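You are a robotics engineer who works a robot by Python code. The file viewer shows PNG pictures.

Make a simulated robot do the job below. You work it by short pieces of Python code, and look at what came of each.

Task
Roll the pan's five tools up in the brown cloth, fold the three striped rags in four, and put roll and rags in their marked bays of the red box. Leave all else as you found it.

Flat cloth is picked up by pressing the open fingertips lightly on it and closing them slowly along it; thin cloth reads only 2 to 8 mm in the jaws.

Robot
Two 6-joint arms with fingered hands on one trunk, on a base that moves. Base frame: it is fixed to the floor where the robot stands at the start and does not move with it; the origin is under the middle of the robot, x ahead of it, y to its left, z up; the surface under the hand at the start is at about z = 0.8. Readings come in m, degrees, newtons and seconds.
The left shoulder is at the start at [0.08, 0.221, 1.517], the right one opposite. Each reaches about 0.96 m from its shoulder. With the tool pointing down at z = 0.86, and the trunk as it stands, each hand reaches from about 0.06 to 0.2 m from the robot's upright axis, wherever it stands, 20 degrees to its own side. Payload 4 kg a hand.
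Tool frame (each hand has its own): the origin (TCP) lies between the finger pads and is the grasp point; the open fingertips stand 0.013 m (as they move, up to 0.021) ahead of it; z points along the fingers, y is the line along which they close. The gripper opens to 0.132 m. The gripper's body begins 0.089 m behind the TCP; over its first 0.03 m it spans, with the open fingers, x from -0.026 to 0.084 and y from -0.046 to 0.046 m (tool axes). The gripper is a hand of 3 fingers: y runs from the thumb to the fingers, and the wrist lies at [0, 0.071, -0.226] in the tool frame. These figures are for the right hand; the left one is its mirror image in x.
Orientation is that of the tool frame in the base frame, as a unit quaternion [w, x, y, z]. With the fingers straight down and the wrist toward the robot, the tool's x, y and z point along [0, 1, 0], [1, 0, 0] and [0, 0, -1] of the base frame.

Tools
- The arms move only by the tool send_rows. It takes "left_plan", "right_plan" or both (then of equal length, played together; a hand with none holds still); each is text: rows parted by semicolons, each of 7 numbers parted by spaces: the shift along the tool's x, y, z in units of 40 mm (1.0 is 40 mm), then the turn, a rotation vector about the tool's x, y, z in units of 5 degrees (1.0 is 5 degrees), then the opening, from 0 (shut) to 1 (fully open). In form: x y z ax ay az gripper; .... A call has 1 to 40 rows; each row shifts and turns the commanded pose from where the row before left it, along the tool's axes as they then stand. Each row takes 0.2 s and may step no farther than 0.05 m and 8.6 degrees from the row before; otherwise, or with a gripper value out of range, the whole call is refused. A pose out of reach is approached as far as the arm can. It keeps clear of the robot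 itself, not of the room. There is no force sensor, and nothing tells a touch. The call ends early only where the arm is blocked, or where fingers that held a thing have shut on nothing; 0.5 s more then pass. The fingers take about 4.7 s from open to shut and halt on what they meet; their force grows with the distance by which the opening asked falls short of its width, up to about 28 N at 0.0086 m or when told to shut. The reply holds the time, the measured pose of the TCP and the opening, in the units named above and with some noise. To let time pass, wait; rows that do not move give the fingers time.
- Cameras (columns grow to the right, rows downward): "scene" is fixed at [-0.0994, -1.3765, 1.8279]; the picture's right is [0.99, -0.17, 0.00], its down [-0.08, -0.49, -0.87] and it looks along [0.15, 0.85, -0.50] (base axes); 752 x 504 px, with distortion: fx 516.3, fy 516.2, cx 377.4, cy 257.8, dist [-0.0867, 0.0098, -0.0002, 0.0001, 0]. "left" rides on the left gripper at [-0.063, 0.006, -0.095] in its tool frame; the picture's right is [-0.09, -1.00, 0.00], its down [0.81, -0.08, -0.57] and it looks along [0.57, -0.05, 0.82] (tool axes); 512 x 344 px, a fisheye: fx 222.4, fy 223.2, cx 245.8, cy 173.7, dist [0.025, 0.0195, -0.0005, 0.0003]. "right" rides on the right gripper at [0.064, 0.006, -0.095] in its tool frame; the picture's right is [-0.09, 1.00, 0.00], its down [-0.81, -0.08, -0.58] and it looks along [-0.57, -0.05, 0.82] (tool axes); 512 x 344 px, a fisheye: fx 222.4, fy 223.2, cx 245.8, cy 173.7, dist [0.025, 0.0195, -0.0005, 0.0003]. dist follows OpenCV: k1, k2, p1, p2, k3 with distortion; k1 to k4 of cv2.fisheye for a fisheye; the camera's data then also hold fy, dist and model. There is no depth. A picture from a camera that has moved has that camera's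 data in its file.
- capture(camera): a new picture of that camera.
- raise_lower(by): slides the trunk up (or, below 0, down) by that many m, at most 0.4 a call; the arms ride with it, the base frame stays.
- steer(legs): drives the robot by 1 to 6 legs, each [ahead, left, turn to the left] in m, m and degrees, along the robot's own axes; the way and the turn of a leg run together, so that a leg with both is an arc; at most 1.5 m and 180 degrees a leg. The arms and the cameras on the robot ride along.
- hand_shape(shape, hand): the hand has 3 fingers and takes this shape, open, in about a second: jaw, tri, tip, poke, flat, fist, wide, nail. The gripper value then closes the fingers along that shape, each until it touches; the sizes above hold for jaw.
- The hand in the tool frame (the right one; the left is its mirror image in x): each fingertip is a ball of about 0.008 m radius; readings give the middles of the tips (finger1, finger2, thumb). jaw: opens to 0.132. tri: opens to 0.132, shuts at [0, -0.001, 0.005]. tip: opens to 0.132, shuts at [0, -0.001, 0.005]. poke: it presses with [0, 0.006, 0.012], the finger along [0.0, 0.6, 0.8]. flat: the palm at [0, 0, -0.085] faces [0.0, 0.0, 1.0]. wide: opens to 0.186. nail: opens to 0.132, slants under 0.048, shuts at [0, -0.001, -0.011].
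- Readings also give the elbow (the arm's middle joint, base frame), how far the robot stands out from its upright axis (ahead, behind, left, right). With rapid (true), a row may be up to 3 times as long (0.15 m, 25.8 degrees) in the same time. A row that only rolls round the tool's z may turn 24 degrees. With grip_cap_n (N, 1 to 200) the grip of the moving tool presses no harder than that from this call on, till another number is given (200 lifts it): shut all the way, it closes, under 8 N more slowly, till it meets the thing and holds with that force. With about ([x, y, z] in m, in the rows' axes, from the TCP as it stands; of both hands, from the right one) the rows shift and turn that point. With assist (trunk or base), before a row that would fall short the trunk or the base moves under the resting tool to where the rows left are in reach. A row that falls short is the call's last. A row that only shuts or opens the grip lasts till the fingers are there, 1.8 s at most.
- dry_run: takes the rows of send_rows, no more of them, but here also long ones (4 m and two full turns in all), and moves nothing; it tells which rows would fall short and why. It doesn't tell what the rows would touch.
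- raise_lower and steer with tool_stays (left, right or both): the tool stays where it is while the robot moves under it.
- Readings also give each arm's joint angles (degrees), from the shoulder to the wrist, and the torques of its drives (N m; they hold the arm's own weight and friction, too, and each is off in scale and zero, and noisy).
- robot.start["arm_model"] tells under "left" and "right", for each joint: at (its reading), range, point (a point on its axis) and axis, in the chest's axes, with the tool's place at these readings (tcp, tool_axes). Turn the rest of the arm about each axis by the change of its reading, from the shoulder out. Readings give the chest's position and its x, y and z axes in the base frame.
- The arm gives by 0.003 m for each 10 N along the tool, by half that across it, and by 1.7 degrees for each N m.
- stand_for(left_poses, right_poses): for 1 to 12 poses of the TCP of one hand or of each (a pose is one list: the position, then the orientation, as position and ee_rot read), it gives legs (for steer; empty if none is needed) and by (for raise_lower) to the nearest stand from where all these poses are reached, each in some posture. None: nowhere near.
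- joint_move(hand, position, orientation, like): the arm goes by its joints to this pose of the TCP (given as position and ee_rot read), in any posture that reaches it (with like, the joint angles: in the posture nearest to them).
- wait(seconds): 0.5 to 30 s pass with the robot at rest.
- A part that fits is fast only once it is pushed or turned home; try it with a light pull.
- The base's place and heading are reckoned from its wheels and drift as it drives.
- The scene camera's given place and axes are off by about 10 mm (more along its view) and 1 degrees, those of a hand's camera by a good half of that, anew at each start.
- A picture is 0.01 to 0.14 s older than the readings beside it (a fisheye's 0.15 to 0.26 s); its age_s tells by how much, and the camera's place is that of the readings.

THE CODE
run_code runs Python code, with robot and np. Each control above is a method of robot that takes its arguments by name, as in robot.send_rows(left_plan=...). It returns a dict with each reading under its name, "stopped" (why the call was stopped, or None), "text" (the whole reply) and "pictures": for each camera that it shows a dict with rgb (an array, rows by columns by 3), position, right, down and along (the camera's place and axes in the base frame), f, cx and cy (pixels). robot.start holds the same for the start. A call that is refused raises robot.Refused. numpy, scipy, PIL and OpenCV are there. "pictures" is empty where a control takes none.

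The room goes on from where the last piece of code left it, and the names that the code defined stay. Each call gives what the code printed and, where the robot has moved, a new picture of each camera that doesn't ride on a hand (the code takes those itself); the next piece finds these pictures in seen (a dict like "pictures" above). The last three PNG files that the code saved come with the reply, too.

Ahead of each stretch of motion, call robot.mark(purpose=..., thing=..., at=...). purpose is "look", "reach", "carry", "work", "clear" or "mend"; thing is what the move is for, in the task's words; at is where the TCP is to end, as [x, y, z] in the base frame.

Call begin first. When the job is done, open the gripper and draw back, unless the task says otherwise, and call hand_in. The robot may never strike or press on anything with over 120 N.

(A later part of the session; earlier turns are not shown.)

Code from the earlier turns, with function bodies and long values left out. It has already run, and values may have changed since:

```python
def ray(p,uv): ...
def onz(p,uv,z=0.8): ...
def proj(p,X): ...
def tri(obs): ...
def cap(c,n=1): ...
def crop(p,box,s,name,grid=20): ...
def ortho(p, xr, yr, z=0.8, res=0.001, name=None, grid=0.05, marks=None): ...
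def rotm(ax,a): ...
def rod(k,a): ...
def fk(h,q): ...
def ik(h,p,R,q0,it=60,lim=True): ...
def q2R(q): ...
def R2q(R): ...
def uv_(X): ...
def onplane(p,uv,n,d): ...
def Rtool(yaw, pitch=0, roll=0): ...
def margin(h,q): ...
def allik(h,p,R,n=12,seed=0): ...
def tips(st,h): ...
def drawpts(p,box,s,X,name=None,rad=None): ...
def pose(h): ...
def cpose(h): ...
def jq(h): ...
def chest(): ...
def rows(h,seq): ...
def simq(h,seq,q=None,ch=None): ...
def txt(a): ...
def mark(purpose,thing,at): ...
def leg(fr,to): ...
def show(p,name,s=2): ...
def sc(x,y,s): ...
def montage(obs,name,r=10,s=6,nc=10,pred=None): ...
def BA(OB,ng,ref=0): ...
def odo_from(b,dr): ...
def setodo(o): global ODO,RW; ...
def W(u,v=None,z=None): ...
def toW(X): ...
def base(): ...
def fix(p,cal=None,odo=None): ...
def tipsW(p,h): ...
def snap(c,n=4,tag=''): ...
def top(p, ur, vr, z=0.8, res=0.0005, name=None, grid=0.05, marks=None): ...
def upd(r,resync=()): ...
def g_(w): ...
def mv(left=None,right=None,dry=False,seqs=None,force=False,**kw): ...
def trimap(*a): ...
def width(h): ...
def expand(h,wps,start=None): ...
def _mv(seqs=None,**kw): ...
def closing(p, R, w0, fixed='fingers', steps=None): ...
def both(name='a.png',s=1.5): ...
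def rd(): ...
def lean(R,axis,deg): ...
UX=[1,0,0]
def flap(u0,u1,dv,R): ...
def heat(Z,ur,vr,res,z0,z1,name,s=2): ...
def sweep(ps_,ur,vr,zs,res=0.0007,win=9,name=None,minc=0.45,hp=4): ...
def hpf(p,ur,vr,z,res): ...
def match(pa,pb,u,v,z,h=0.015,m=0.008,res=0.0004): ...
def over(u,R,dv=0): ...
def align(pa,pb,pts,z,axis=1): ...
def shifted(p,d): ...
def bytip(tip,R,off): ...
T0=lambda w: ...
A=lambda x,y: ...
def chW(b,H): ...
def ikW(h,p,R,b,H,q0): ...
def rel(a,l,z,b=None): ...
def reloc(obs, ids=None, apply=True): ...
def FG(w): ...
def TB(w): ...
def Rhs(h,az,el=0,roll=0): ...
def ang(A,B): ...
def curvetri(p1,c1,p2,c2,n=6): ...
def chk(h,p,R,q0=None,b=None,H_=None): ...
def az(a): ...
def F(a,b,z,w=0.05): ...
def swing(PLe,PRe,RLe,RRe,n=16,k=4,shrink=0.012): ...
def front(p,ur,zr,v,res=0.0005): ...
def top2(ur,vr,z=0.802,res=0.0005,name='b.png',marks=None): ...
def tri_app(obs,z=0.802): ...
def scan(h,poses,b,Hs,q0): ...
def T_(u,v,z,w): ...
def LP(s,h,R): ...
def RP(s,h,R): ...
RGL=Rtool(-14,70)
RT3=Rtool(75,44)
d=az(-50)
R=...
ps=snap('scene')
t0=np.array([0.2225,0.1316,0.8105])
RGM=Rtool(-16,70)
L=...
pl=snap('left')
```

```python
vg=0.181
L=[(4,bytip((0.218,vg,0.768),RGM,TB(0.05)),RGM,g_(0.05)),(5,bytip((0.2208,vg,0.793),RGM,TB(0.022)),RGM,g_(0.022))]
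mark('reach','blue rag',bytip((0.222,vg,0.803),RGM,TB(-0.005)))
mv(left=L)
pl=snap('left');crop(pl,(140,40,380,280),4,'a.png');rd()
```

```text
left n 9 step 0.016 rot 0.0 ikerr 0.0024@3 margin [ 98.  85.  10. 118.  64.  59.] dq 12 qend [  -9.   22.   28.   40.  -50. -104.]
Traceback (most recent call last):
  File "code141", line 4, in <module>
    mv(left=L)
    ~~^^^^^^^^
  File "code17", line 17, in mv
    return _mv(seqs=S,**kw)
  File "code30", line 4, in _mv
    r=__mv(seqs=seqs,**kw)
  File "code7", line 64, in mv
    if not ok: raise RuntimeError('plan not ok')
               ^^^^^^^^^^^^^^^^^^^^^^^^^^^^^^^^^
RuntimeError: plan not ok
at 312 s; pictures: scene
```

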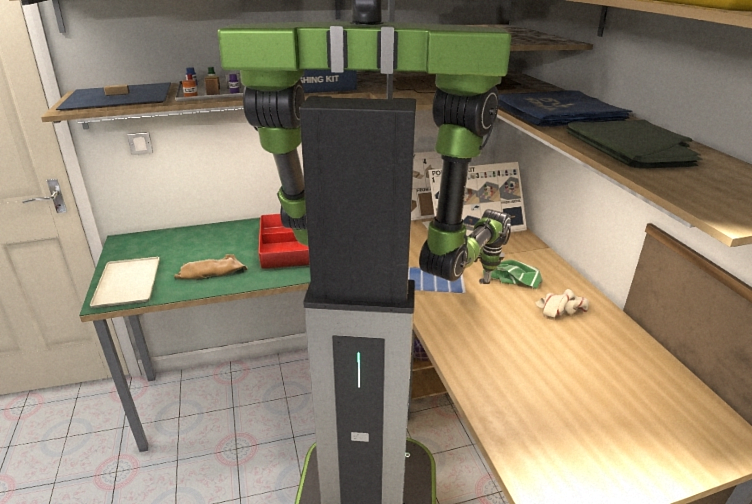

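```python
RGM=Rtool(-14,65)
L=[(4,bytip((0.218,vg,0.770),RGM,TB(0.05)),RGM,g_(0.05)),(5,bytip((0.2208,vg,0.793),RGM,TB(0.022)),RGM,g_(0.022))]
mv(left=L,dry=True)
mv(left=L)
pl=snap('left');crop(pl,(140,40,380,280),4,'a.png');rd()
```

```text
left n 9 step 0.017 rot 1.3 ikerr 0.0000@6 margin [ 95.  82.  30. 127.  62.  68.] dq 4 qend [-11.  16.  40.  31. -53. -91.]
left t 314.2 at [0.229 0.179 0.806] err mm [ 3.5 -1.3 -6.5] deg 0.3 w 0.0308 q [-12.  16.  39.  31. -52. -92.]
left tipsW [[0.2313, 0.1654, 0.8158], [0.238, 0.1887, 0.8152], [0.2202, 0.1804, 0.776]] tool [[-0.0122, 0.0109, 0.001], [0.0121, 0.0107, 0.0019], [-0.0004, -0.0312, 0.0047]] tq [1.63, 18.54, -0.43, 11.64, 2.86, -1.53, -0.48]
right tipsW [[0.4955, 0.0355, 0.9282], [0.5193, 0.0306, 0.9284], [0.4969, -0.0281, 0.8816]] tool [[0.0121, 0.038, 0.0055], [-0.0122, 0.0376, 0.0048], [-0.0003, -0.0398, 0.0036]] tq [3.02, 5.05, 0.46, 6.44, -0.24, -0.14, -0.08]
at 314 s; pictures: scene, a.png
```

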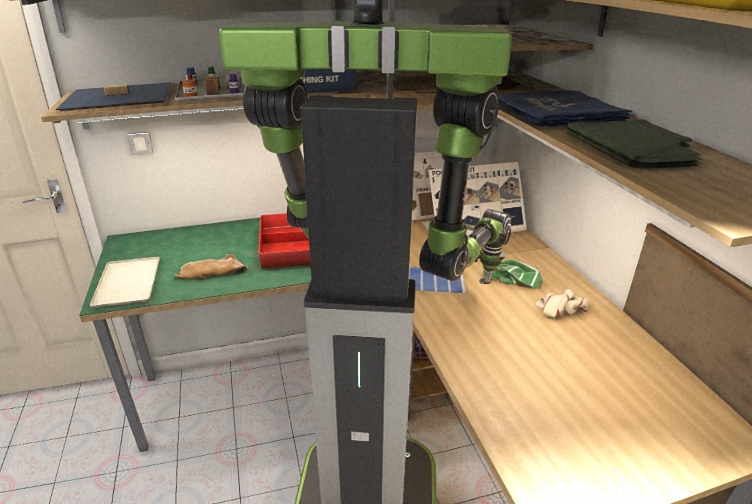

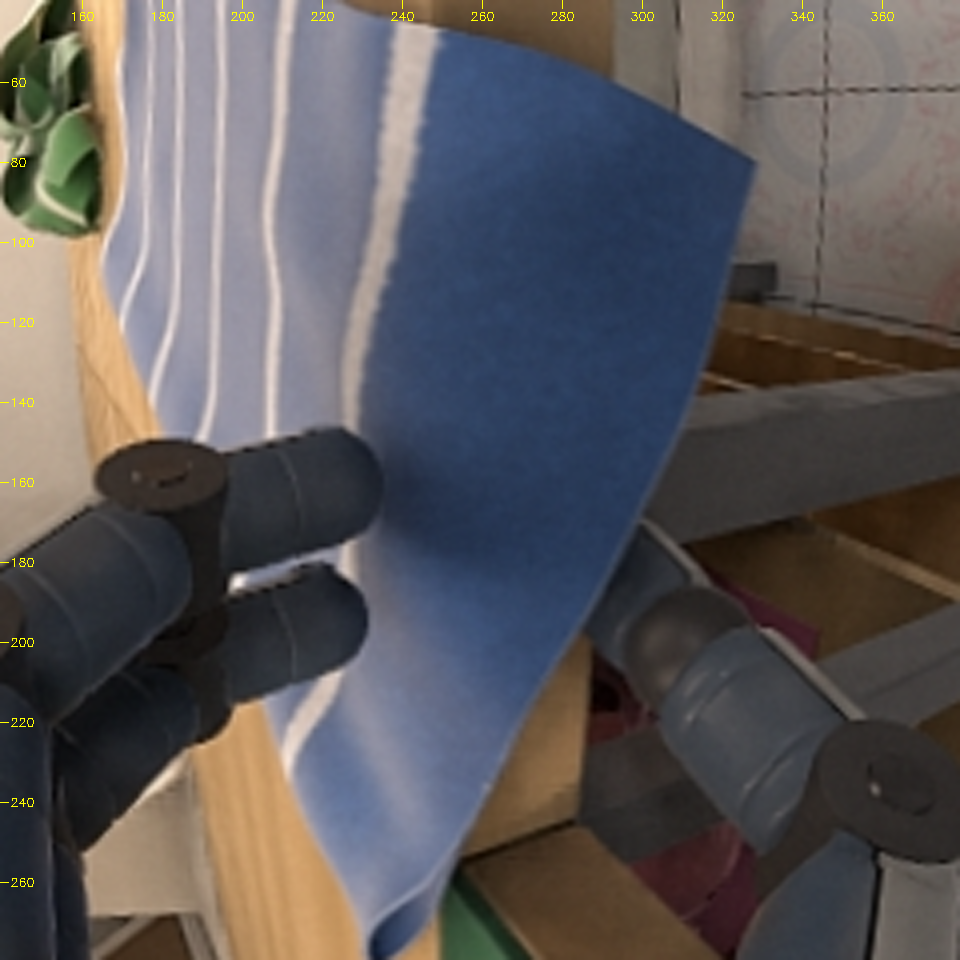

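```python
mark('mend','blue rag',bytip((0.217,vg,0.794),RGM,TB(0.022)))
mv(left=[(2,bytip((0.2135,vg,0.787),RGM,TB(0.022)),RGM,g_(0.022)),(3,bytip((0.217,vg,0.794),RGM,TB(0.022)),RGM,g_(0.022))])
pl=snap('left');crop(pl,(140,40,380,280),4,'a.png');rd()
```

```text
left t 316.3 at [0.222 0.181 0.814] err mm [0.5 0.7 0.4] deg 0.3 w 0.0215 q [-11.  15.  42.  30. -54. -91.]
left tipsW [[0.2315, 0.1655, 0.829], [0.2375, 0.1896, 0.8306], [0.2177, 0.1822, 0.7949]] tool [[-0.0123, 0.0188, 0.0053], [0.0126, 0.0202, 0.0045], [0.0005, -0.0195, 0.0039]] tq [0.24, 11.86, -0.57, 6.03, 0.39, -0.11, 0.04]
right tipsW [[0.4942, 0.035, 0.9283], [0.518, 0.0301, 0.9286], [0.4957, -0.0286, 0.8818]] tool [[0.0121, 0.038, 0.0055], [-0.0122, 0.0376, 0.0048], [-0.0003, -0.0398, 0.0036]] tq [3.17, 5.19, 0.33, 6.33, -0.23, -0.2, -0.1]
at 316 s; pictures: scene, a.png
```

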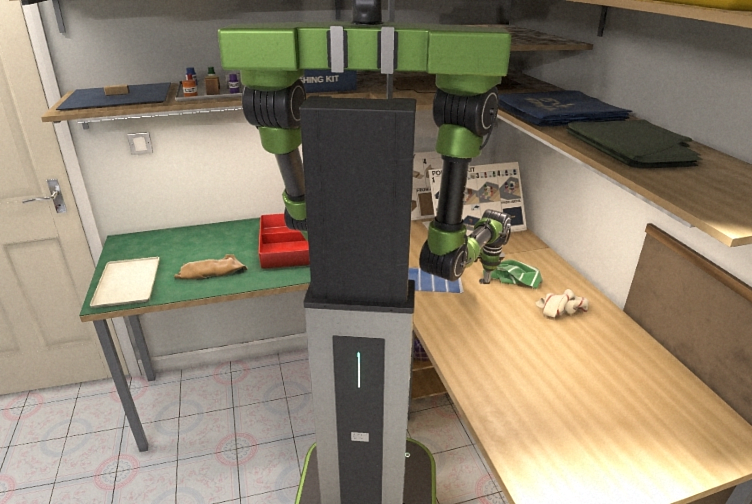

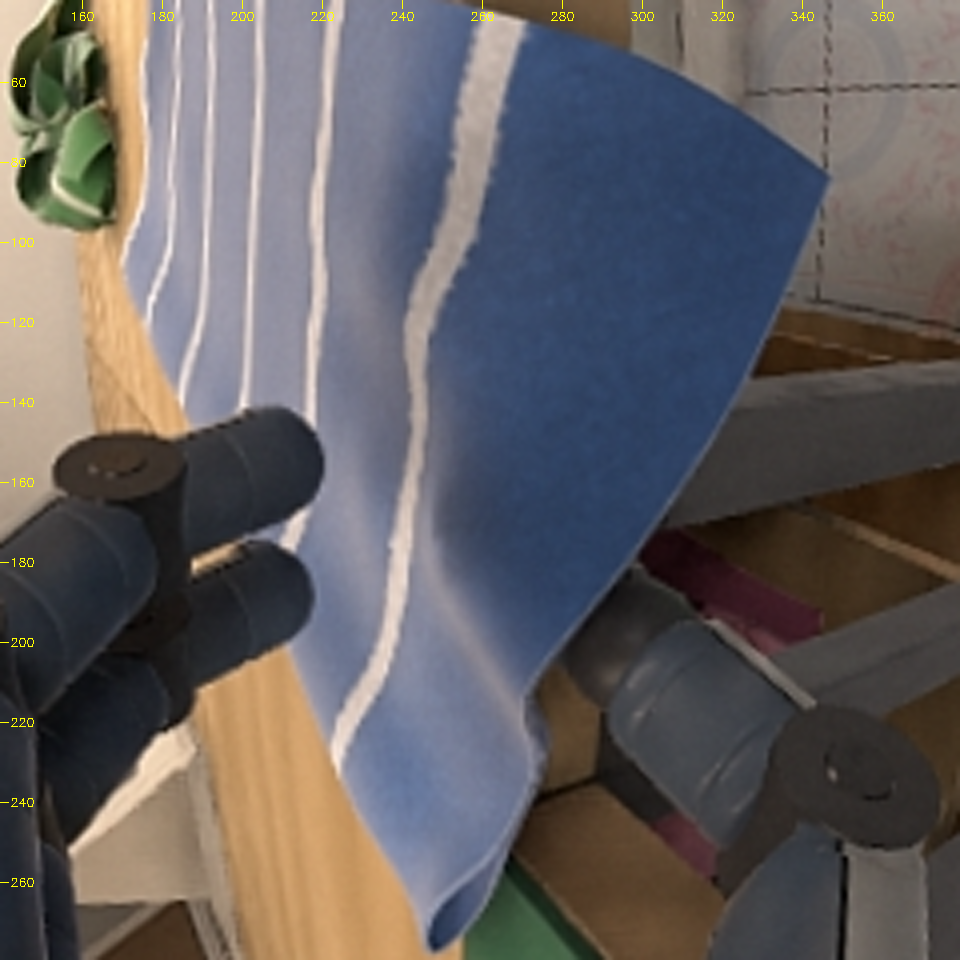

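```python
p1=bytip((0.2195,0.182,0.8055),RGM,TB(-0.005))
mark('work','blue rag',(0.25,0.17,0.90))
mv(left=[(6,p1,RGM,0.0),(1,None,None,0.0),(5,(0.24,0.175,0.885),Rtool(-12,65),0.0)],grip_cap_n=20)
pl,pr=both('a.png');rd();crop(pl,(140,0,480,344),3,'b.png');
```

```text
left t 320.0 at [0.24  0.175 0.885] err mm [-0.1 -0.1  0.3] deg 0.2 w 0.0 q [-14.   7.  67.  26. -67. -78.]
left tipsW [[0.2442, 0.1612, 0.8868], [0.2492, 0.185, 0.8866], [0.2417, 0.1744, 0.8752]] tool [[-0.0125, 0.0044, 0.0058], [0.0118, 0.0041, 0.0058], [-0.0001, -0.0083, 0.006]] tq [0.19, 10.45, -0.75, 7.16, 0.6, -0.01, -0.04]
right tipsW [[0.494, 0.0347, 0.9285], [0.5178, 0.0298, 0.9288], [0.4955, -0.0289, 0.882]] tool [[0.0121, 0.038, 0.0055], [-0.0122, 0.0376, 0.0048], [-0.0003, -0.0398, 0.0036]] tq [2.74, 6.51, 0.2, 6.46, -0.28, -0.21, -0.02]
at 320 s; pictures: scene, a.png, b.png
```

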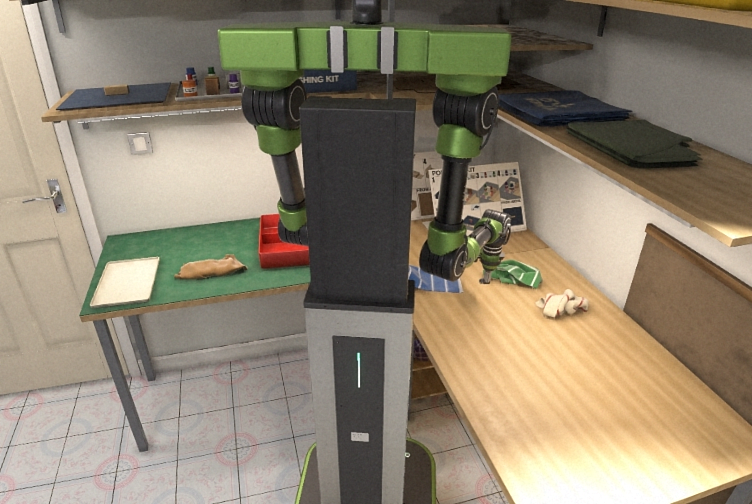

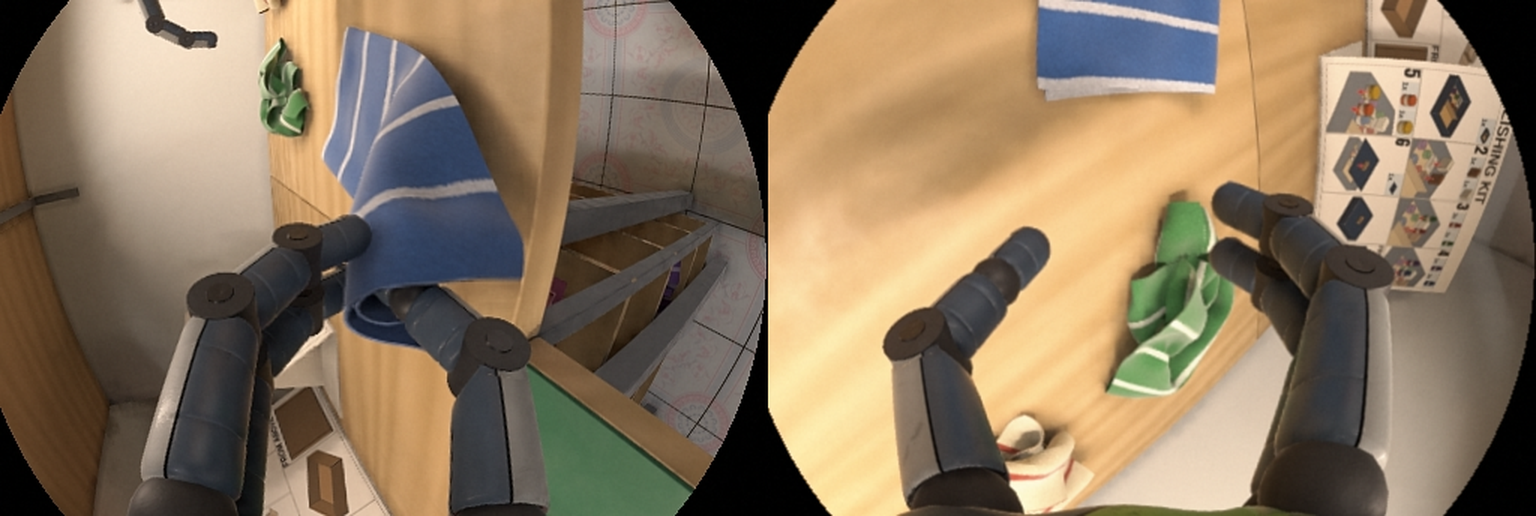

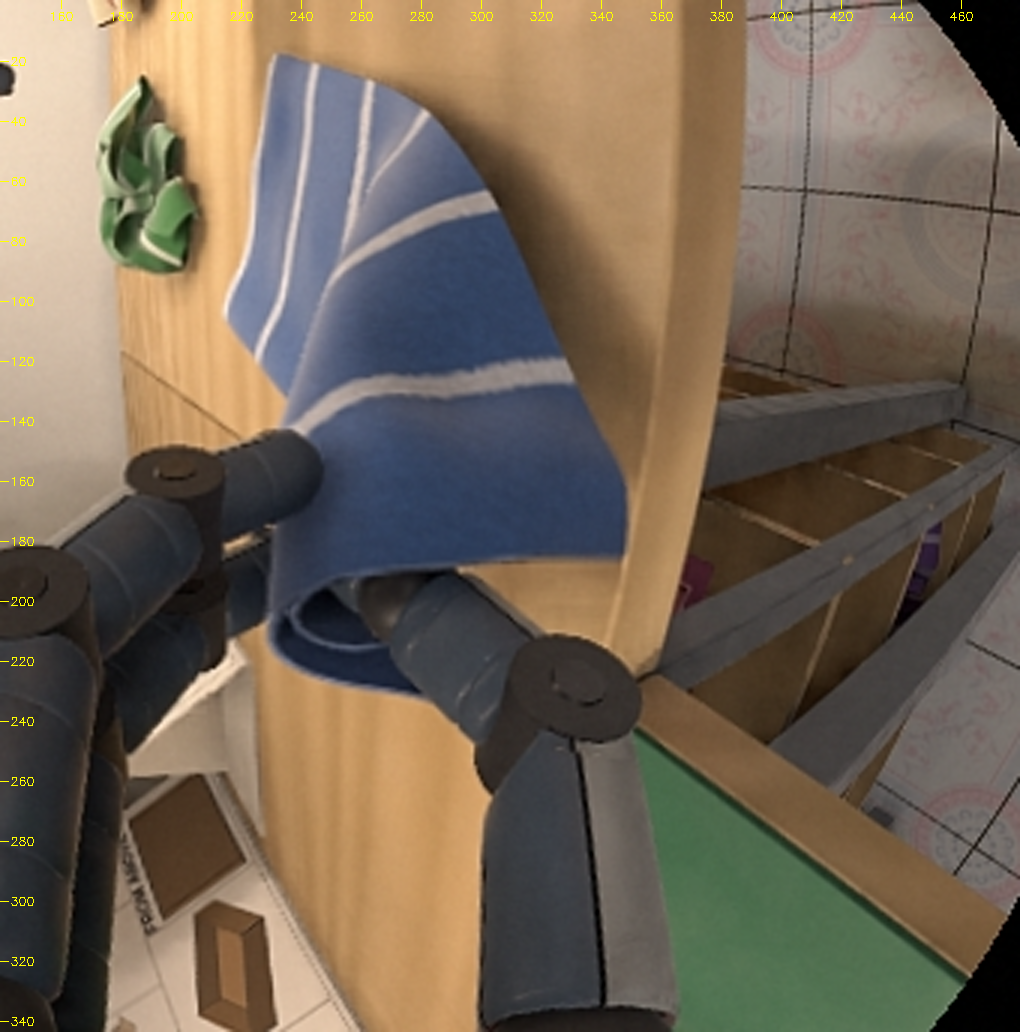

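```python
R0=Rtool(0,65)
L=[(5,(0.265,0.16,0.99),Rtool(-6,65),None),(4,(0.235,0.148,1.065),R0,None),(5,(0.18,0.145,1.07),R0,None)]
mv(left=L,dry=True)
mark('work','blue rag',L[-1][1])
mv(left=L)
time_=robot.wait(seconds=0.6);upd(time_)
pl,pr=both('a.png');rd();crop(pl,(200,0,512,344),3,'b.png');
```

```text
left n 14 step 0.025 rot 1.5 ikerr 0.0000@2 margin [ 88.  56.  31. 139.  22.  98.] dq 6 qend [-10. -10. 116.  22. -93. -56.]
left t 323.6 at [0.181 0.145 1.071] err mm [ 0.8 -0.1  0.6] deg 0.2 w 0.0 q [-11. -10. 117.  21. -93. -56.]
left tipsW [[0.1879, 0.1326, 1.0722], [0.1877, 0.1569, 1.0719], [0.1827, 0.145, 1.0606]] tool [[-0.0125, 0.0044, 0.0058], [0.0118, 0.0041, 0.0058], [-0.0001, -0.0083, 0.006]] tq [-0.23, 6.28, -0.38, 7.54, 0.49, 0.36, 0.06]
right tipsW [[0.494, 0.0349, 0.9285], [0.5178, 0.03, 0.9288], [0.4955, -0.0287, 0.882]] tool [[0.0121, 0.038, 0.0055], [-0.0122, 0.0376, 0.0048], [-0.0003, -0.0398, 0.0036]] tq [2.99, 6.06, 0.34, 6.68, -0.25, -0.28, -0.01]
at 325 s; pictures: scene, a.png, b.png
```

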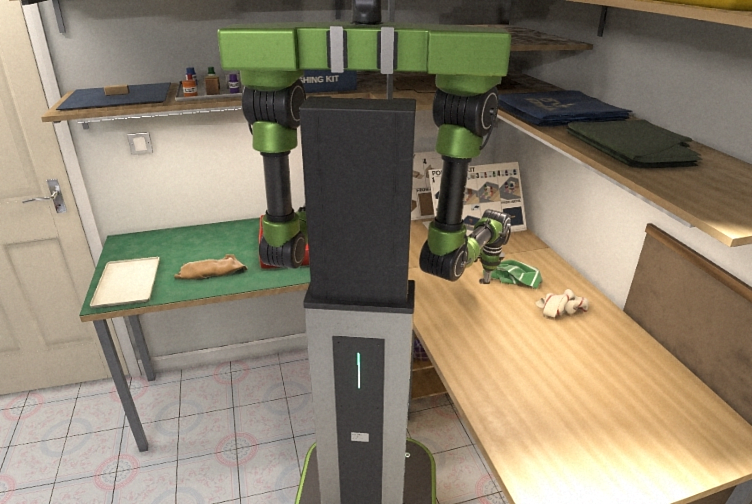

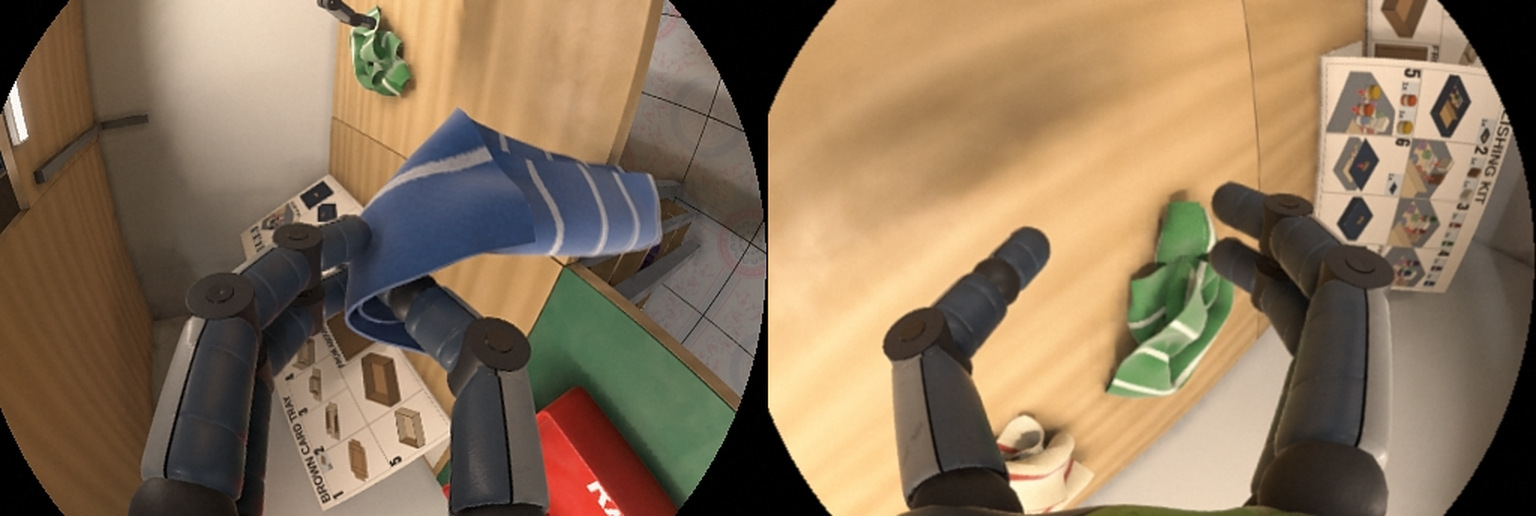

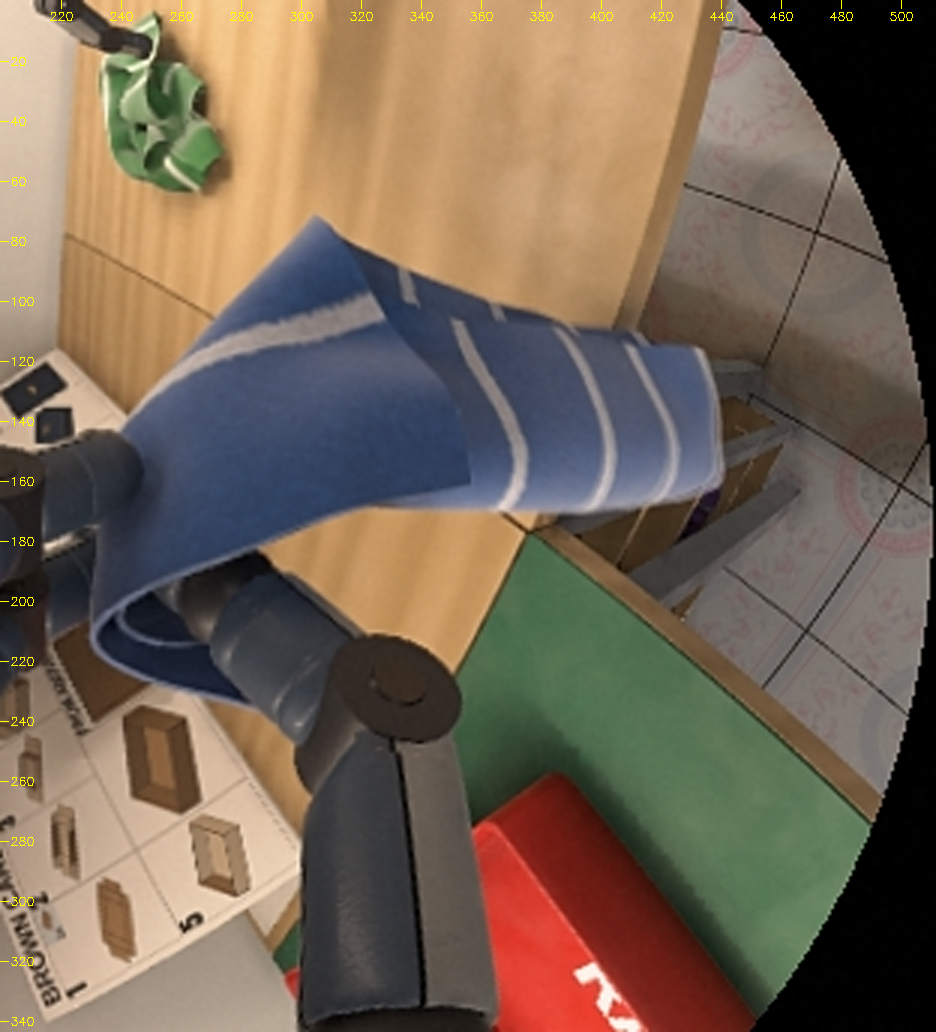

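```python
print(pl['position'])
for nm,uv in [('near corner',(432,115)),('mid',(439,140)),('far',(439,160)),('far2',(430,165)),('S1 near',(411,115)),('S1 mid',(425,148)),('S1 far',(420,166)),('S1 back',(413,111))]:
    print(nm,uv,[onz(pl,[uv],z)[0].round(3).tolist() for z in(0.79,0.81,0.84,0.86)])
for nm,uv in [('kink',(305,72)),('top corner',(356,160))]:
    print(nm,uv,[onz(pl,[uv],z)[0].round(3).tolist() for z in(1.0,1.02,1.04)])
crop(pl,(330,85,460,185),8,'b.png');
```

```text
[0.095 0.071 1.114]
near corner (432, 115) [[0.193, 0.115, 0.79], [0.187, 0.112, 0.81], [0.178, 0.108, 0.84], [0.172, 0.105, 0.86]]
mid (439, 140) [[0.17, 0.14, 0.79], [0.165, 0.135, 0.81], [0.158, 0.129, 0.84], [0.154, 0.125, 0.86]]
far (439, 160) [[0.157, 0.163, 0.79], [0.154, 0.157, 0.81], [0.148, 0.149, 0.84], [0.144, 0.143, 0.86]]
far2 (430, 165) [[0.165, 0.176, 0.79], [0.161, 0.17, 0.81], [0.154, 0.16, 0.84], [0.15, 0.153, 0.86]]
S1 near (411, 115) [[0.222, 0.128, 0.79], [0.214, 0.125, 0.81], [0.203, 0.12, 0.84], [0.195, 0.116, 0.86]]
S1 mid (425, 148) [[0.183, 0.16, 0.79], [0.178, 0.154, 0.81], [0.169, 0.146, 0.84], [0.164, 0.14, 0.86]]
S1 far (420, 166) [[0.178, 0.186, 0.79], [0.172, 0.179, 0.81], [0.165, 0.168, 0.84], [0.16, 0.161, 0.86]]
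S1 back (413, 111) [[0.222, 0.122, 0.79], [0.214, 0.119, 0.81], [0.202, 0.114, 0.84], [0.194, 0.111, 0.86]]
kink (305, 72) [[0.227, 0.093, 1.0], [0.204, 0.09, 1.02], [0.181, 0.086, 1.04]]
top corner (356, 160) [[0.161, 0.131, 1.0], [0.15, 0.121, 1.02], [0.138, 0.11, 1.04]]
at 325 s; pictures: b.png
```

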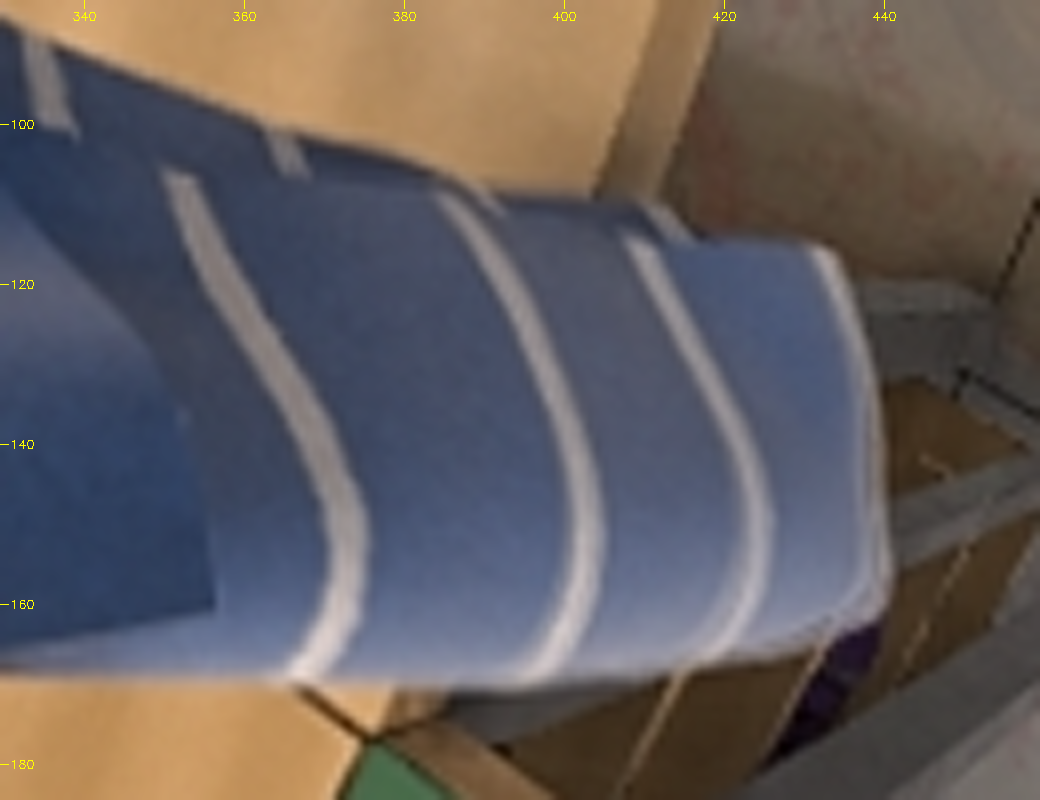

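```python
vc=0.143
L=[(4,(0.20,vc,1.005),Rtool(0,60),None),(4,(0.255,vc,0.955),Rtool(0,53),None),(5,(0.32,vc,0.935),Rtool(0,47),None),(5,(0.385,vc,0.93),Rtool(0,42),None)]
mv(left=L,dry=True)
mark('work','blue rag',L[-1][1])
mv(left=L)
pl=snap('left');crop(pl,(150,0,512,344),3,'a.png');top(pl,(0.15,0.5),(0.0,0.3),0.803,0.0004,'b.png');
```

```text
left n 18 step 0.020 rot 1.8 ikerr 0.0000@15 margin [ 68.  57.  32. 144.  23. 116.] dq 4 qend [-39.  22.  63.   1. -84. -32.]
left t 329.5 at [0.385 0.143 0.93 ] err mm [0.5 0.1 0.5] deg 0.4 w 0.0 q [-39.  22.  64.   1. -84. -31.]
at 330 s; pictures: scene, a.png, b.png
```

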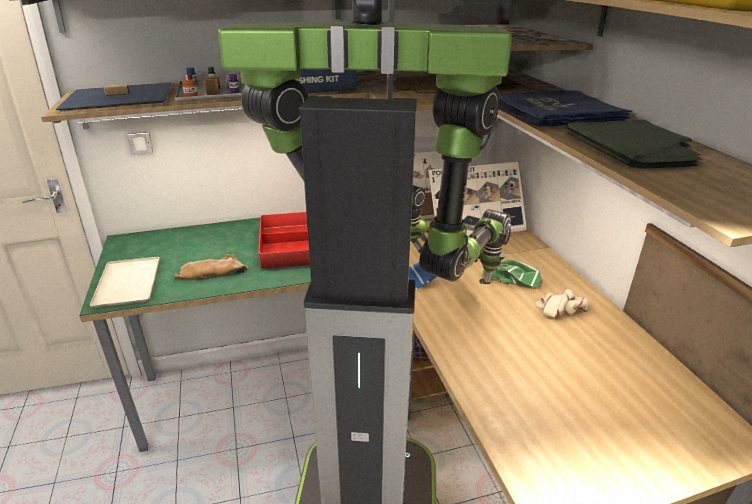

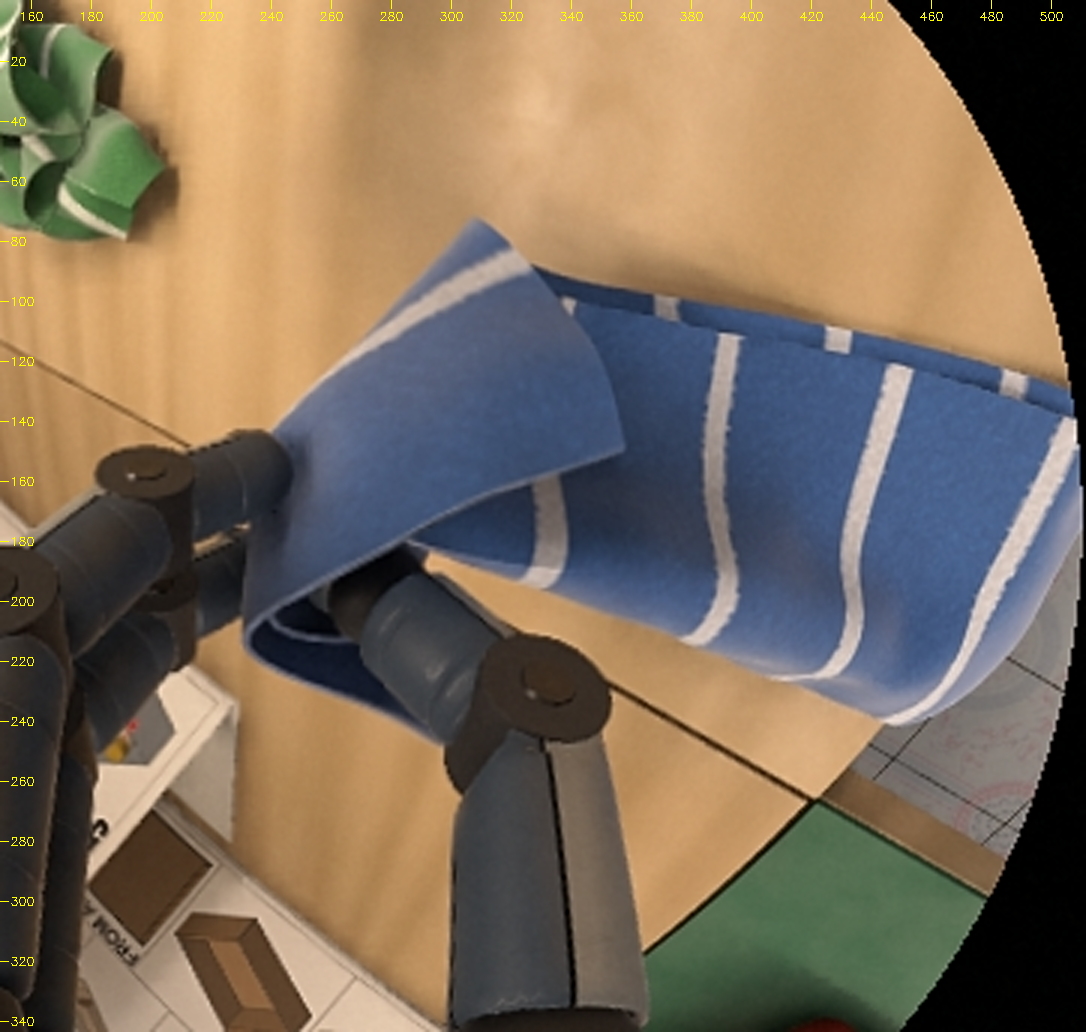

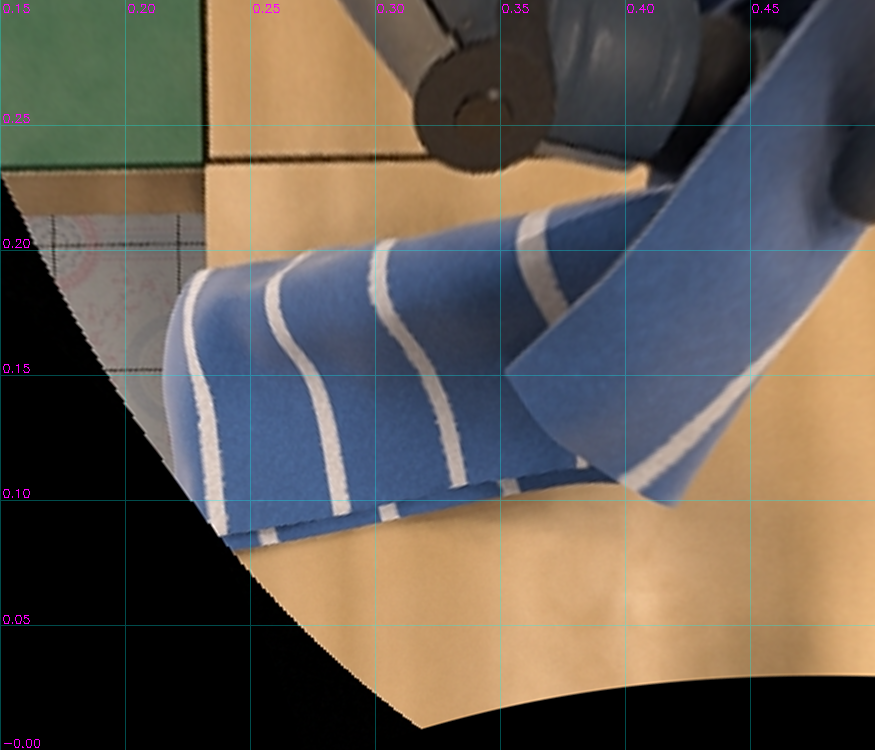

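```python
ps=snap('scene',8);crop(ps,(400,245,460,300),14,'a.png');crop(pl,(310,150,510,260),7,'b.png');print(pl['position'])
```

```text
[0.323 0.069 1.004]
at 330 s; pictures: a.png, b.png
```

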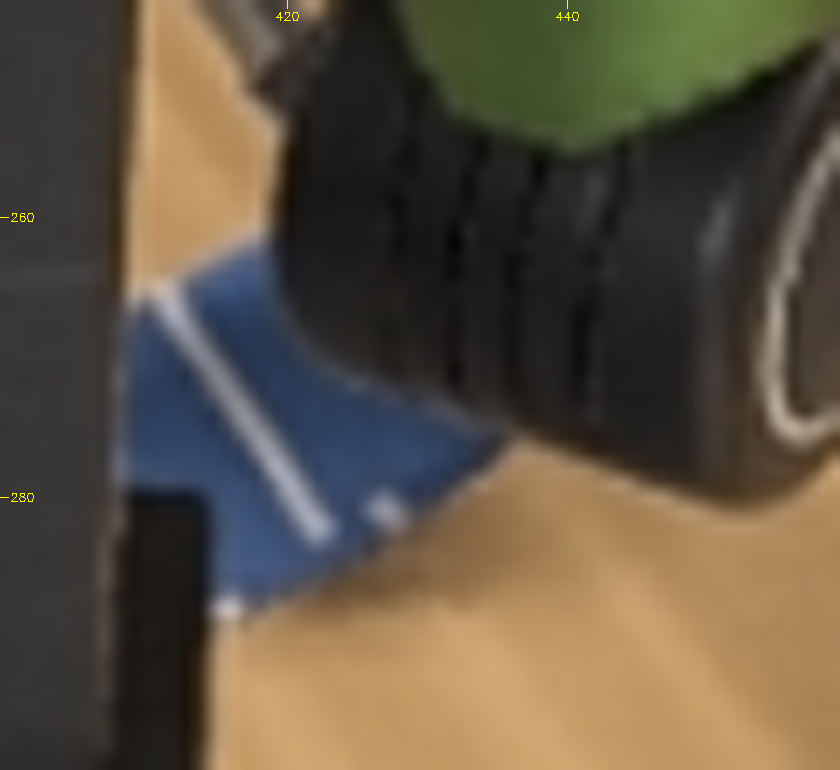

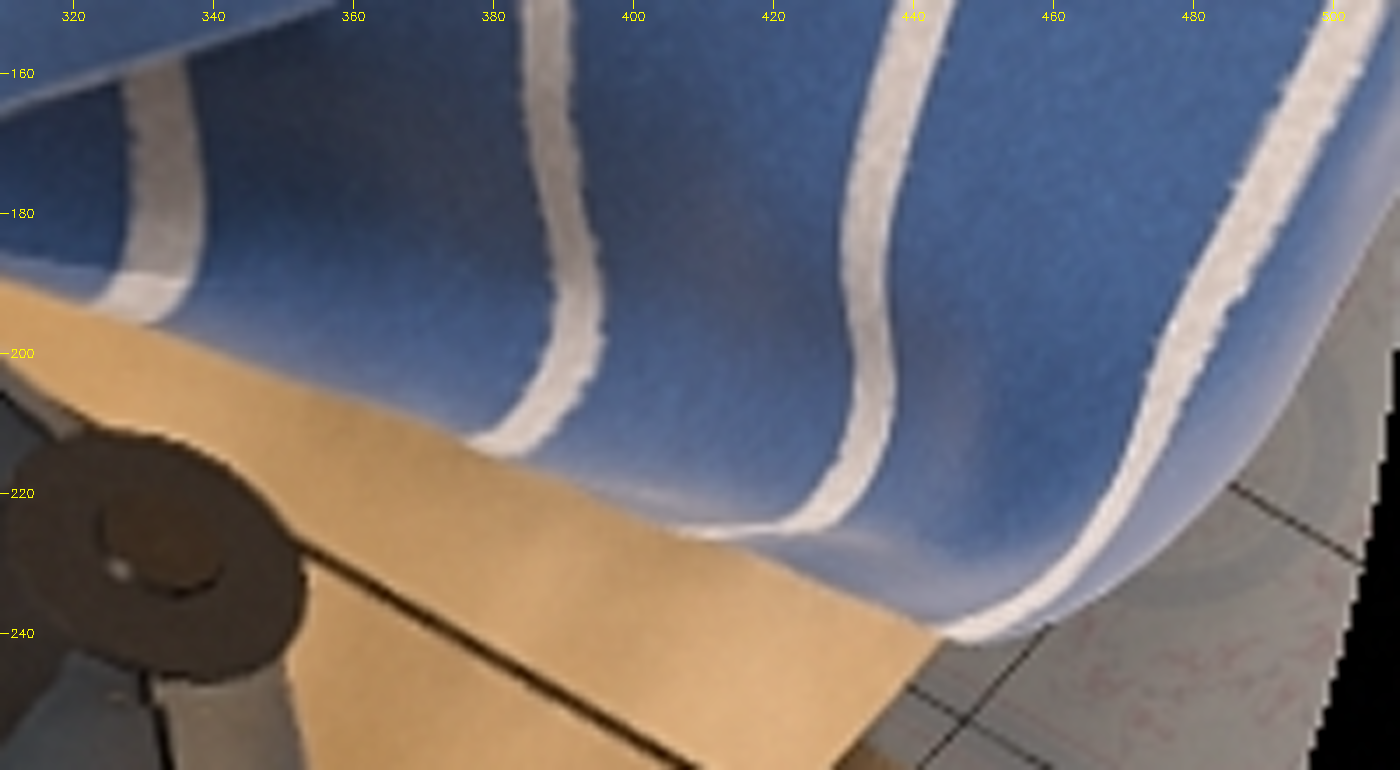

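```python
L=[(5,(0.418,0.122,0.905),Rtool(0,36),None),(4,(0.40,0.13,0.885),Rtool(0,34),None)]
mv(left=L,dry=True)
mv(left=L)
pA=pl;pl=snap('left');crop(pl,(150,0,512,344),3,'a.png');top(pl,(0.15,0.5),(0.0,0.3),0.803,0.0004,'b.png');print(pl['position'])
```

```text
left n 9 step 0.012 rot 1.2 ikerr 0.0001@6 margin [ 63.  89.  40. 161.  31. 141.] dq 4 qend [-42.  32.  42.  -3. -79. -27.]
left t 332.7 at [0.4   0.13  0.886] err mm [0.1 0.2 0.7] deg 0.3 w 0.0 q [-43.  31.  43.  -3. -80. -27.]
[0.348 0.056 0.968]
at 333 s; pictures: scene, a.png, b.png
```

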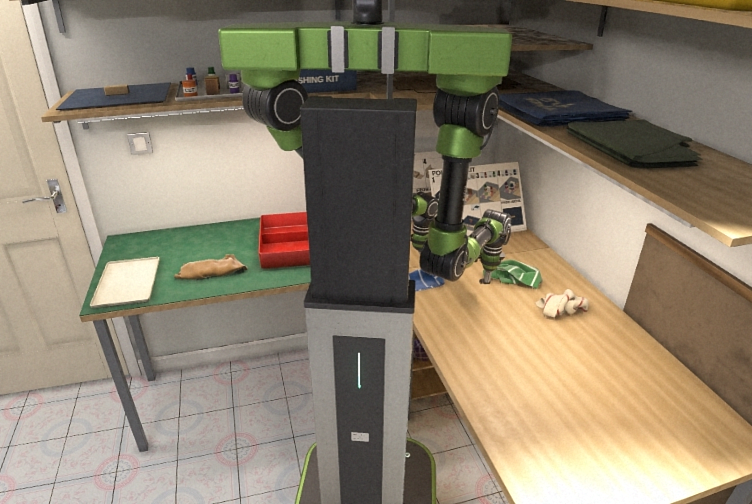

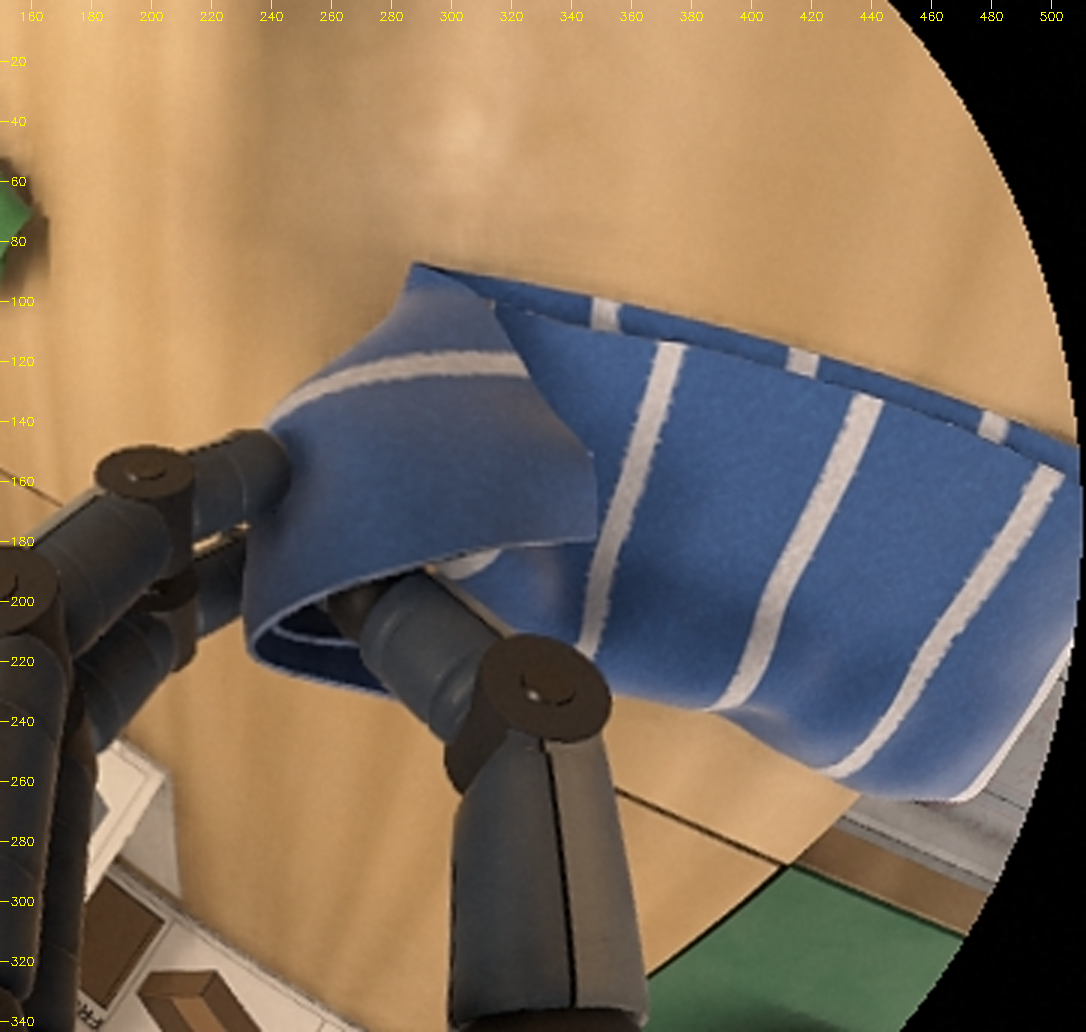

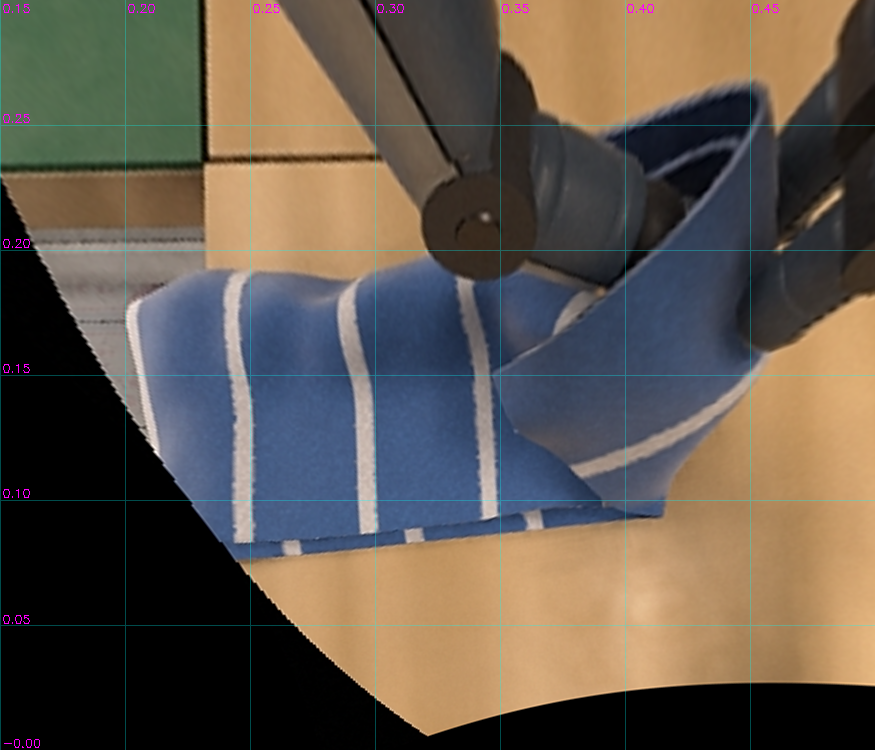

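```python
vc=0.138
L=[(6,(0.385,vc,1.02),Rtool(0,50),None),(4,(0.39,vc,1.10),Rtool(0,60),None)]
mv(left=L,dry=True)
mark('mend','blue rag',(0.215,vc,0.82))
mv(left=L)
pl=snap('left');crop(pl,(150,0,512,344),3,'a.png');
```

```text
left n 10 step 0.026 rot 2.7 ikerr 0.0000@0 margin [ 65.  80.  49. 153.  20. 140.] dq 8 qend [-36.  14.  96.  11. -94. -32.]
left t 335.3 at [0.39  0.137 1.101] err mm [ 0.4 -0.5  0.5] deg 0.4 w 0.0 q [-36.  14.  97.  11. -94. -32.]
at 335 s; pictures: scene, a.png
```

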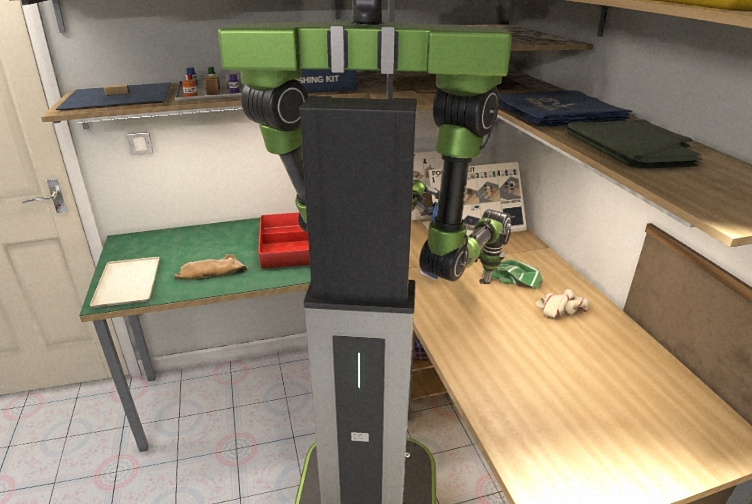

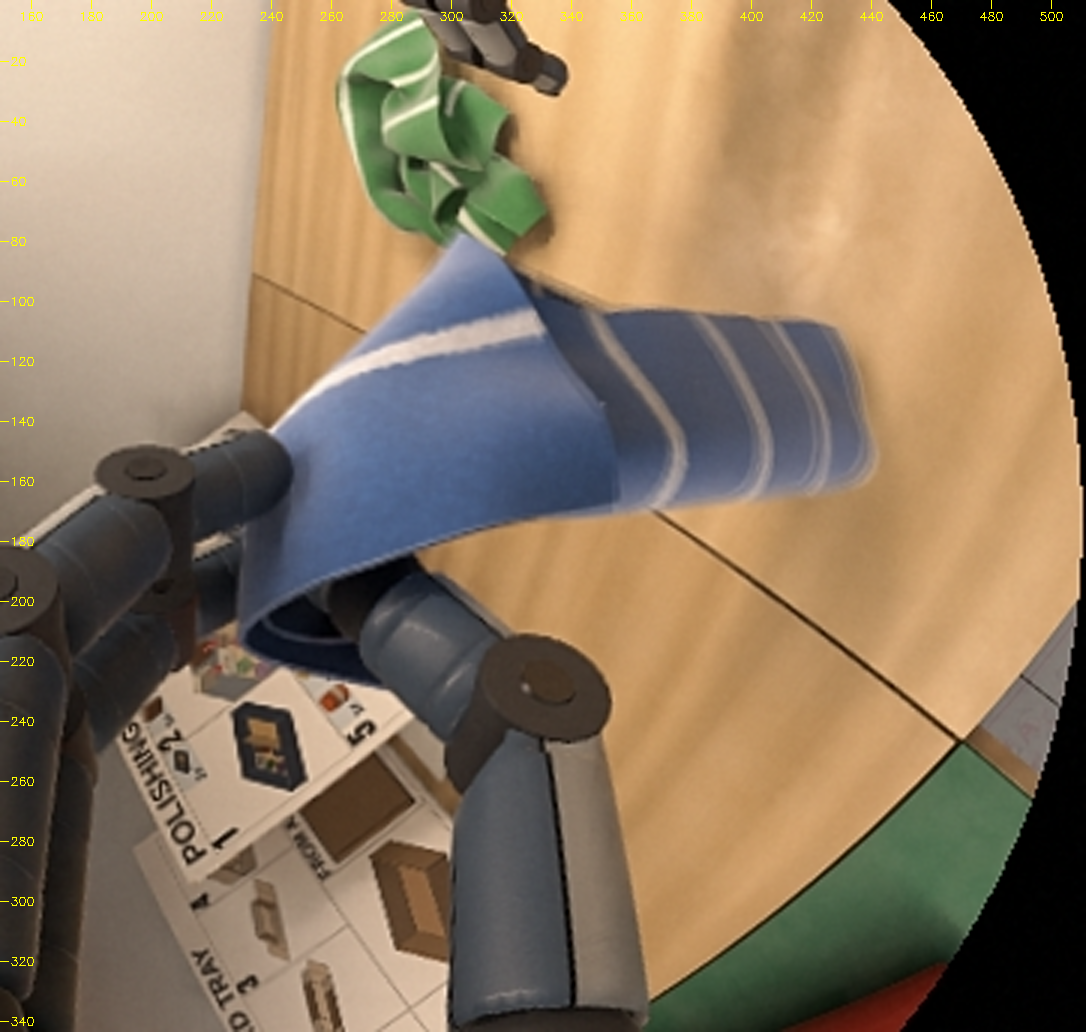

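```python
L=[(4,(0.36,vc,1.055),Rtool(8,62),None),(5,(0.29,vc,0.985),Rtool(6,64),None),(5,(0.245,vc,0.905),Rtool(2,65),None),(4,(0.228,vc,0.855),Rtool(0,65),None)]
mv(left=L)
pl,pr=both('a.png');top(pl,(0.15,0.55),(0.0,0.3),0.803,0.0004,'b.png');print(pl['position'])
```

```text
left t 342.7 at [0.228 0.138 0.856] err mm [-0.2 -0.   0.6] deg 0.1 w 0.0 q [-18.  -2.  72.  24. -56. -63.]
[0.142 0.064 0.899]
at 343 s; pictures: scene, a.png, b.png
```

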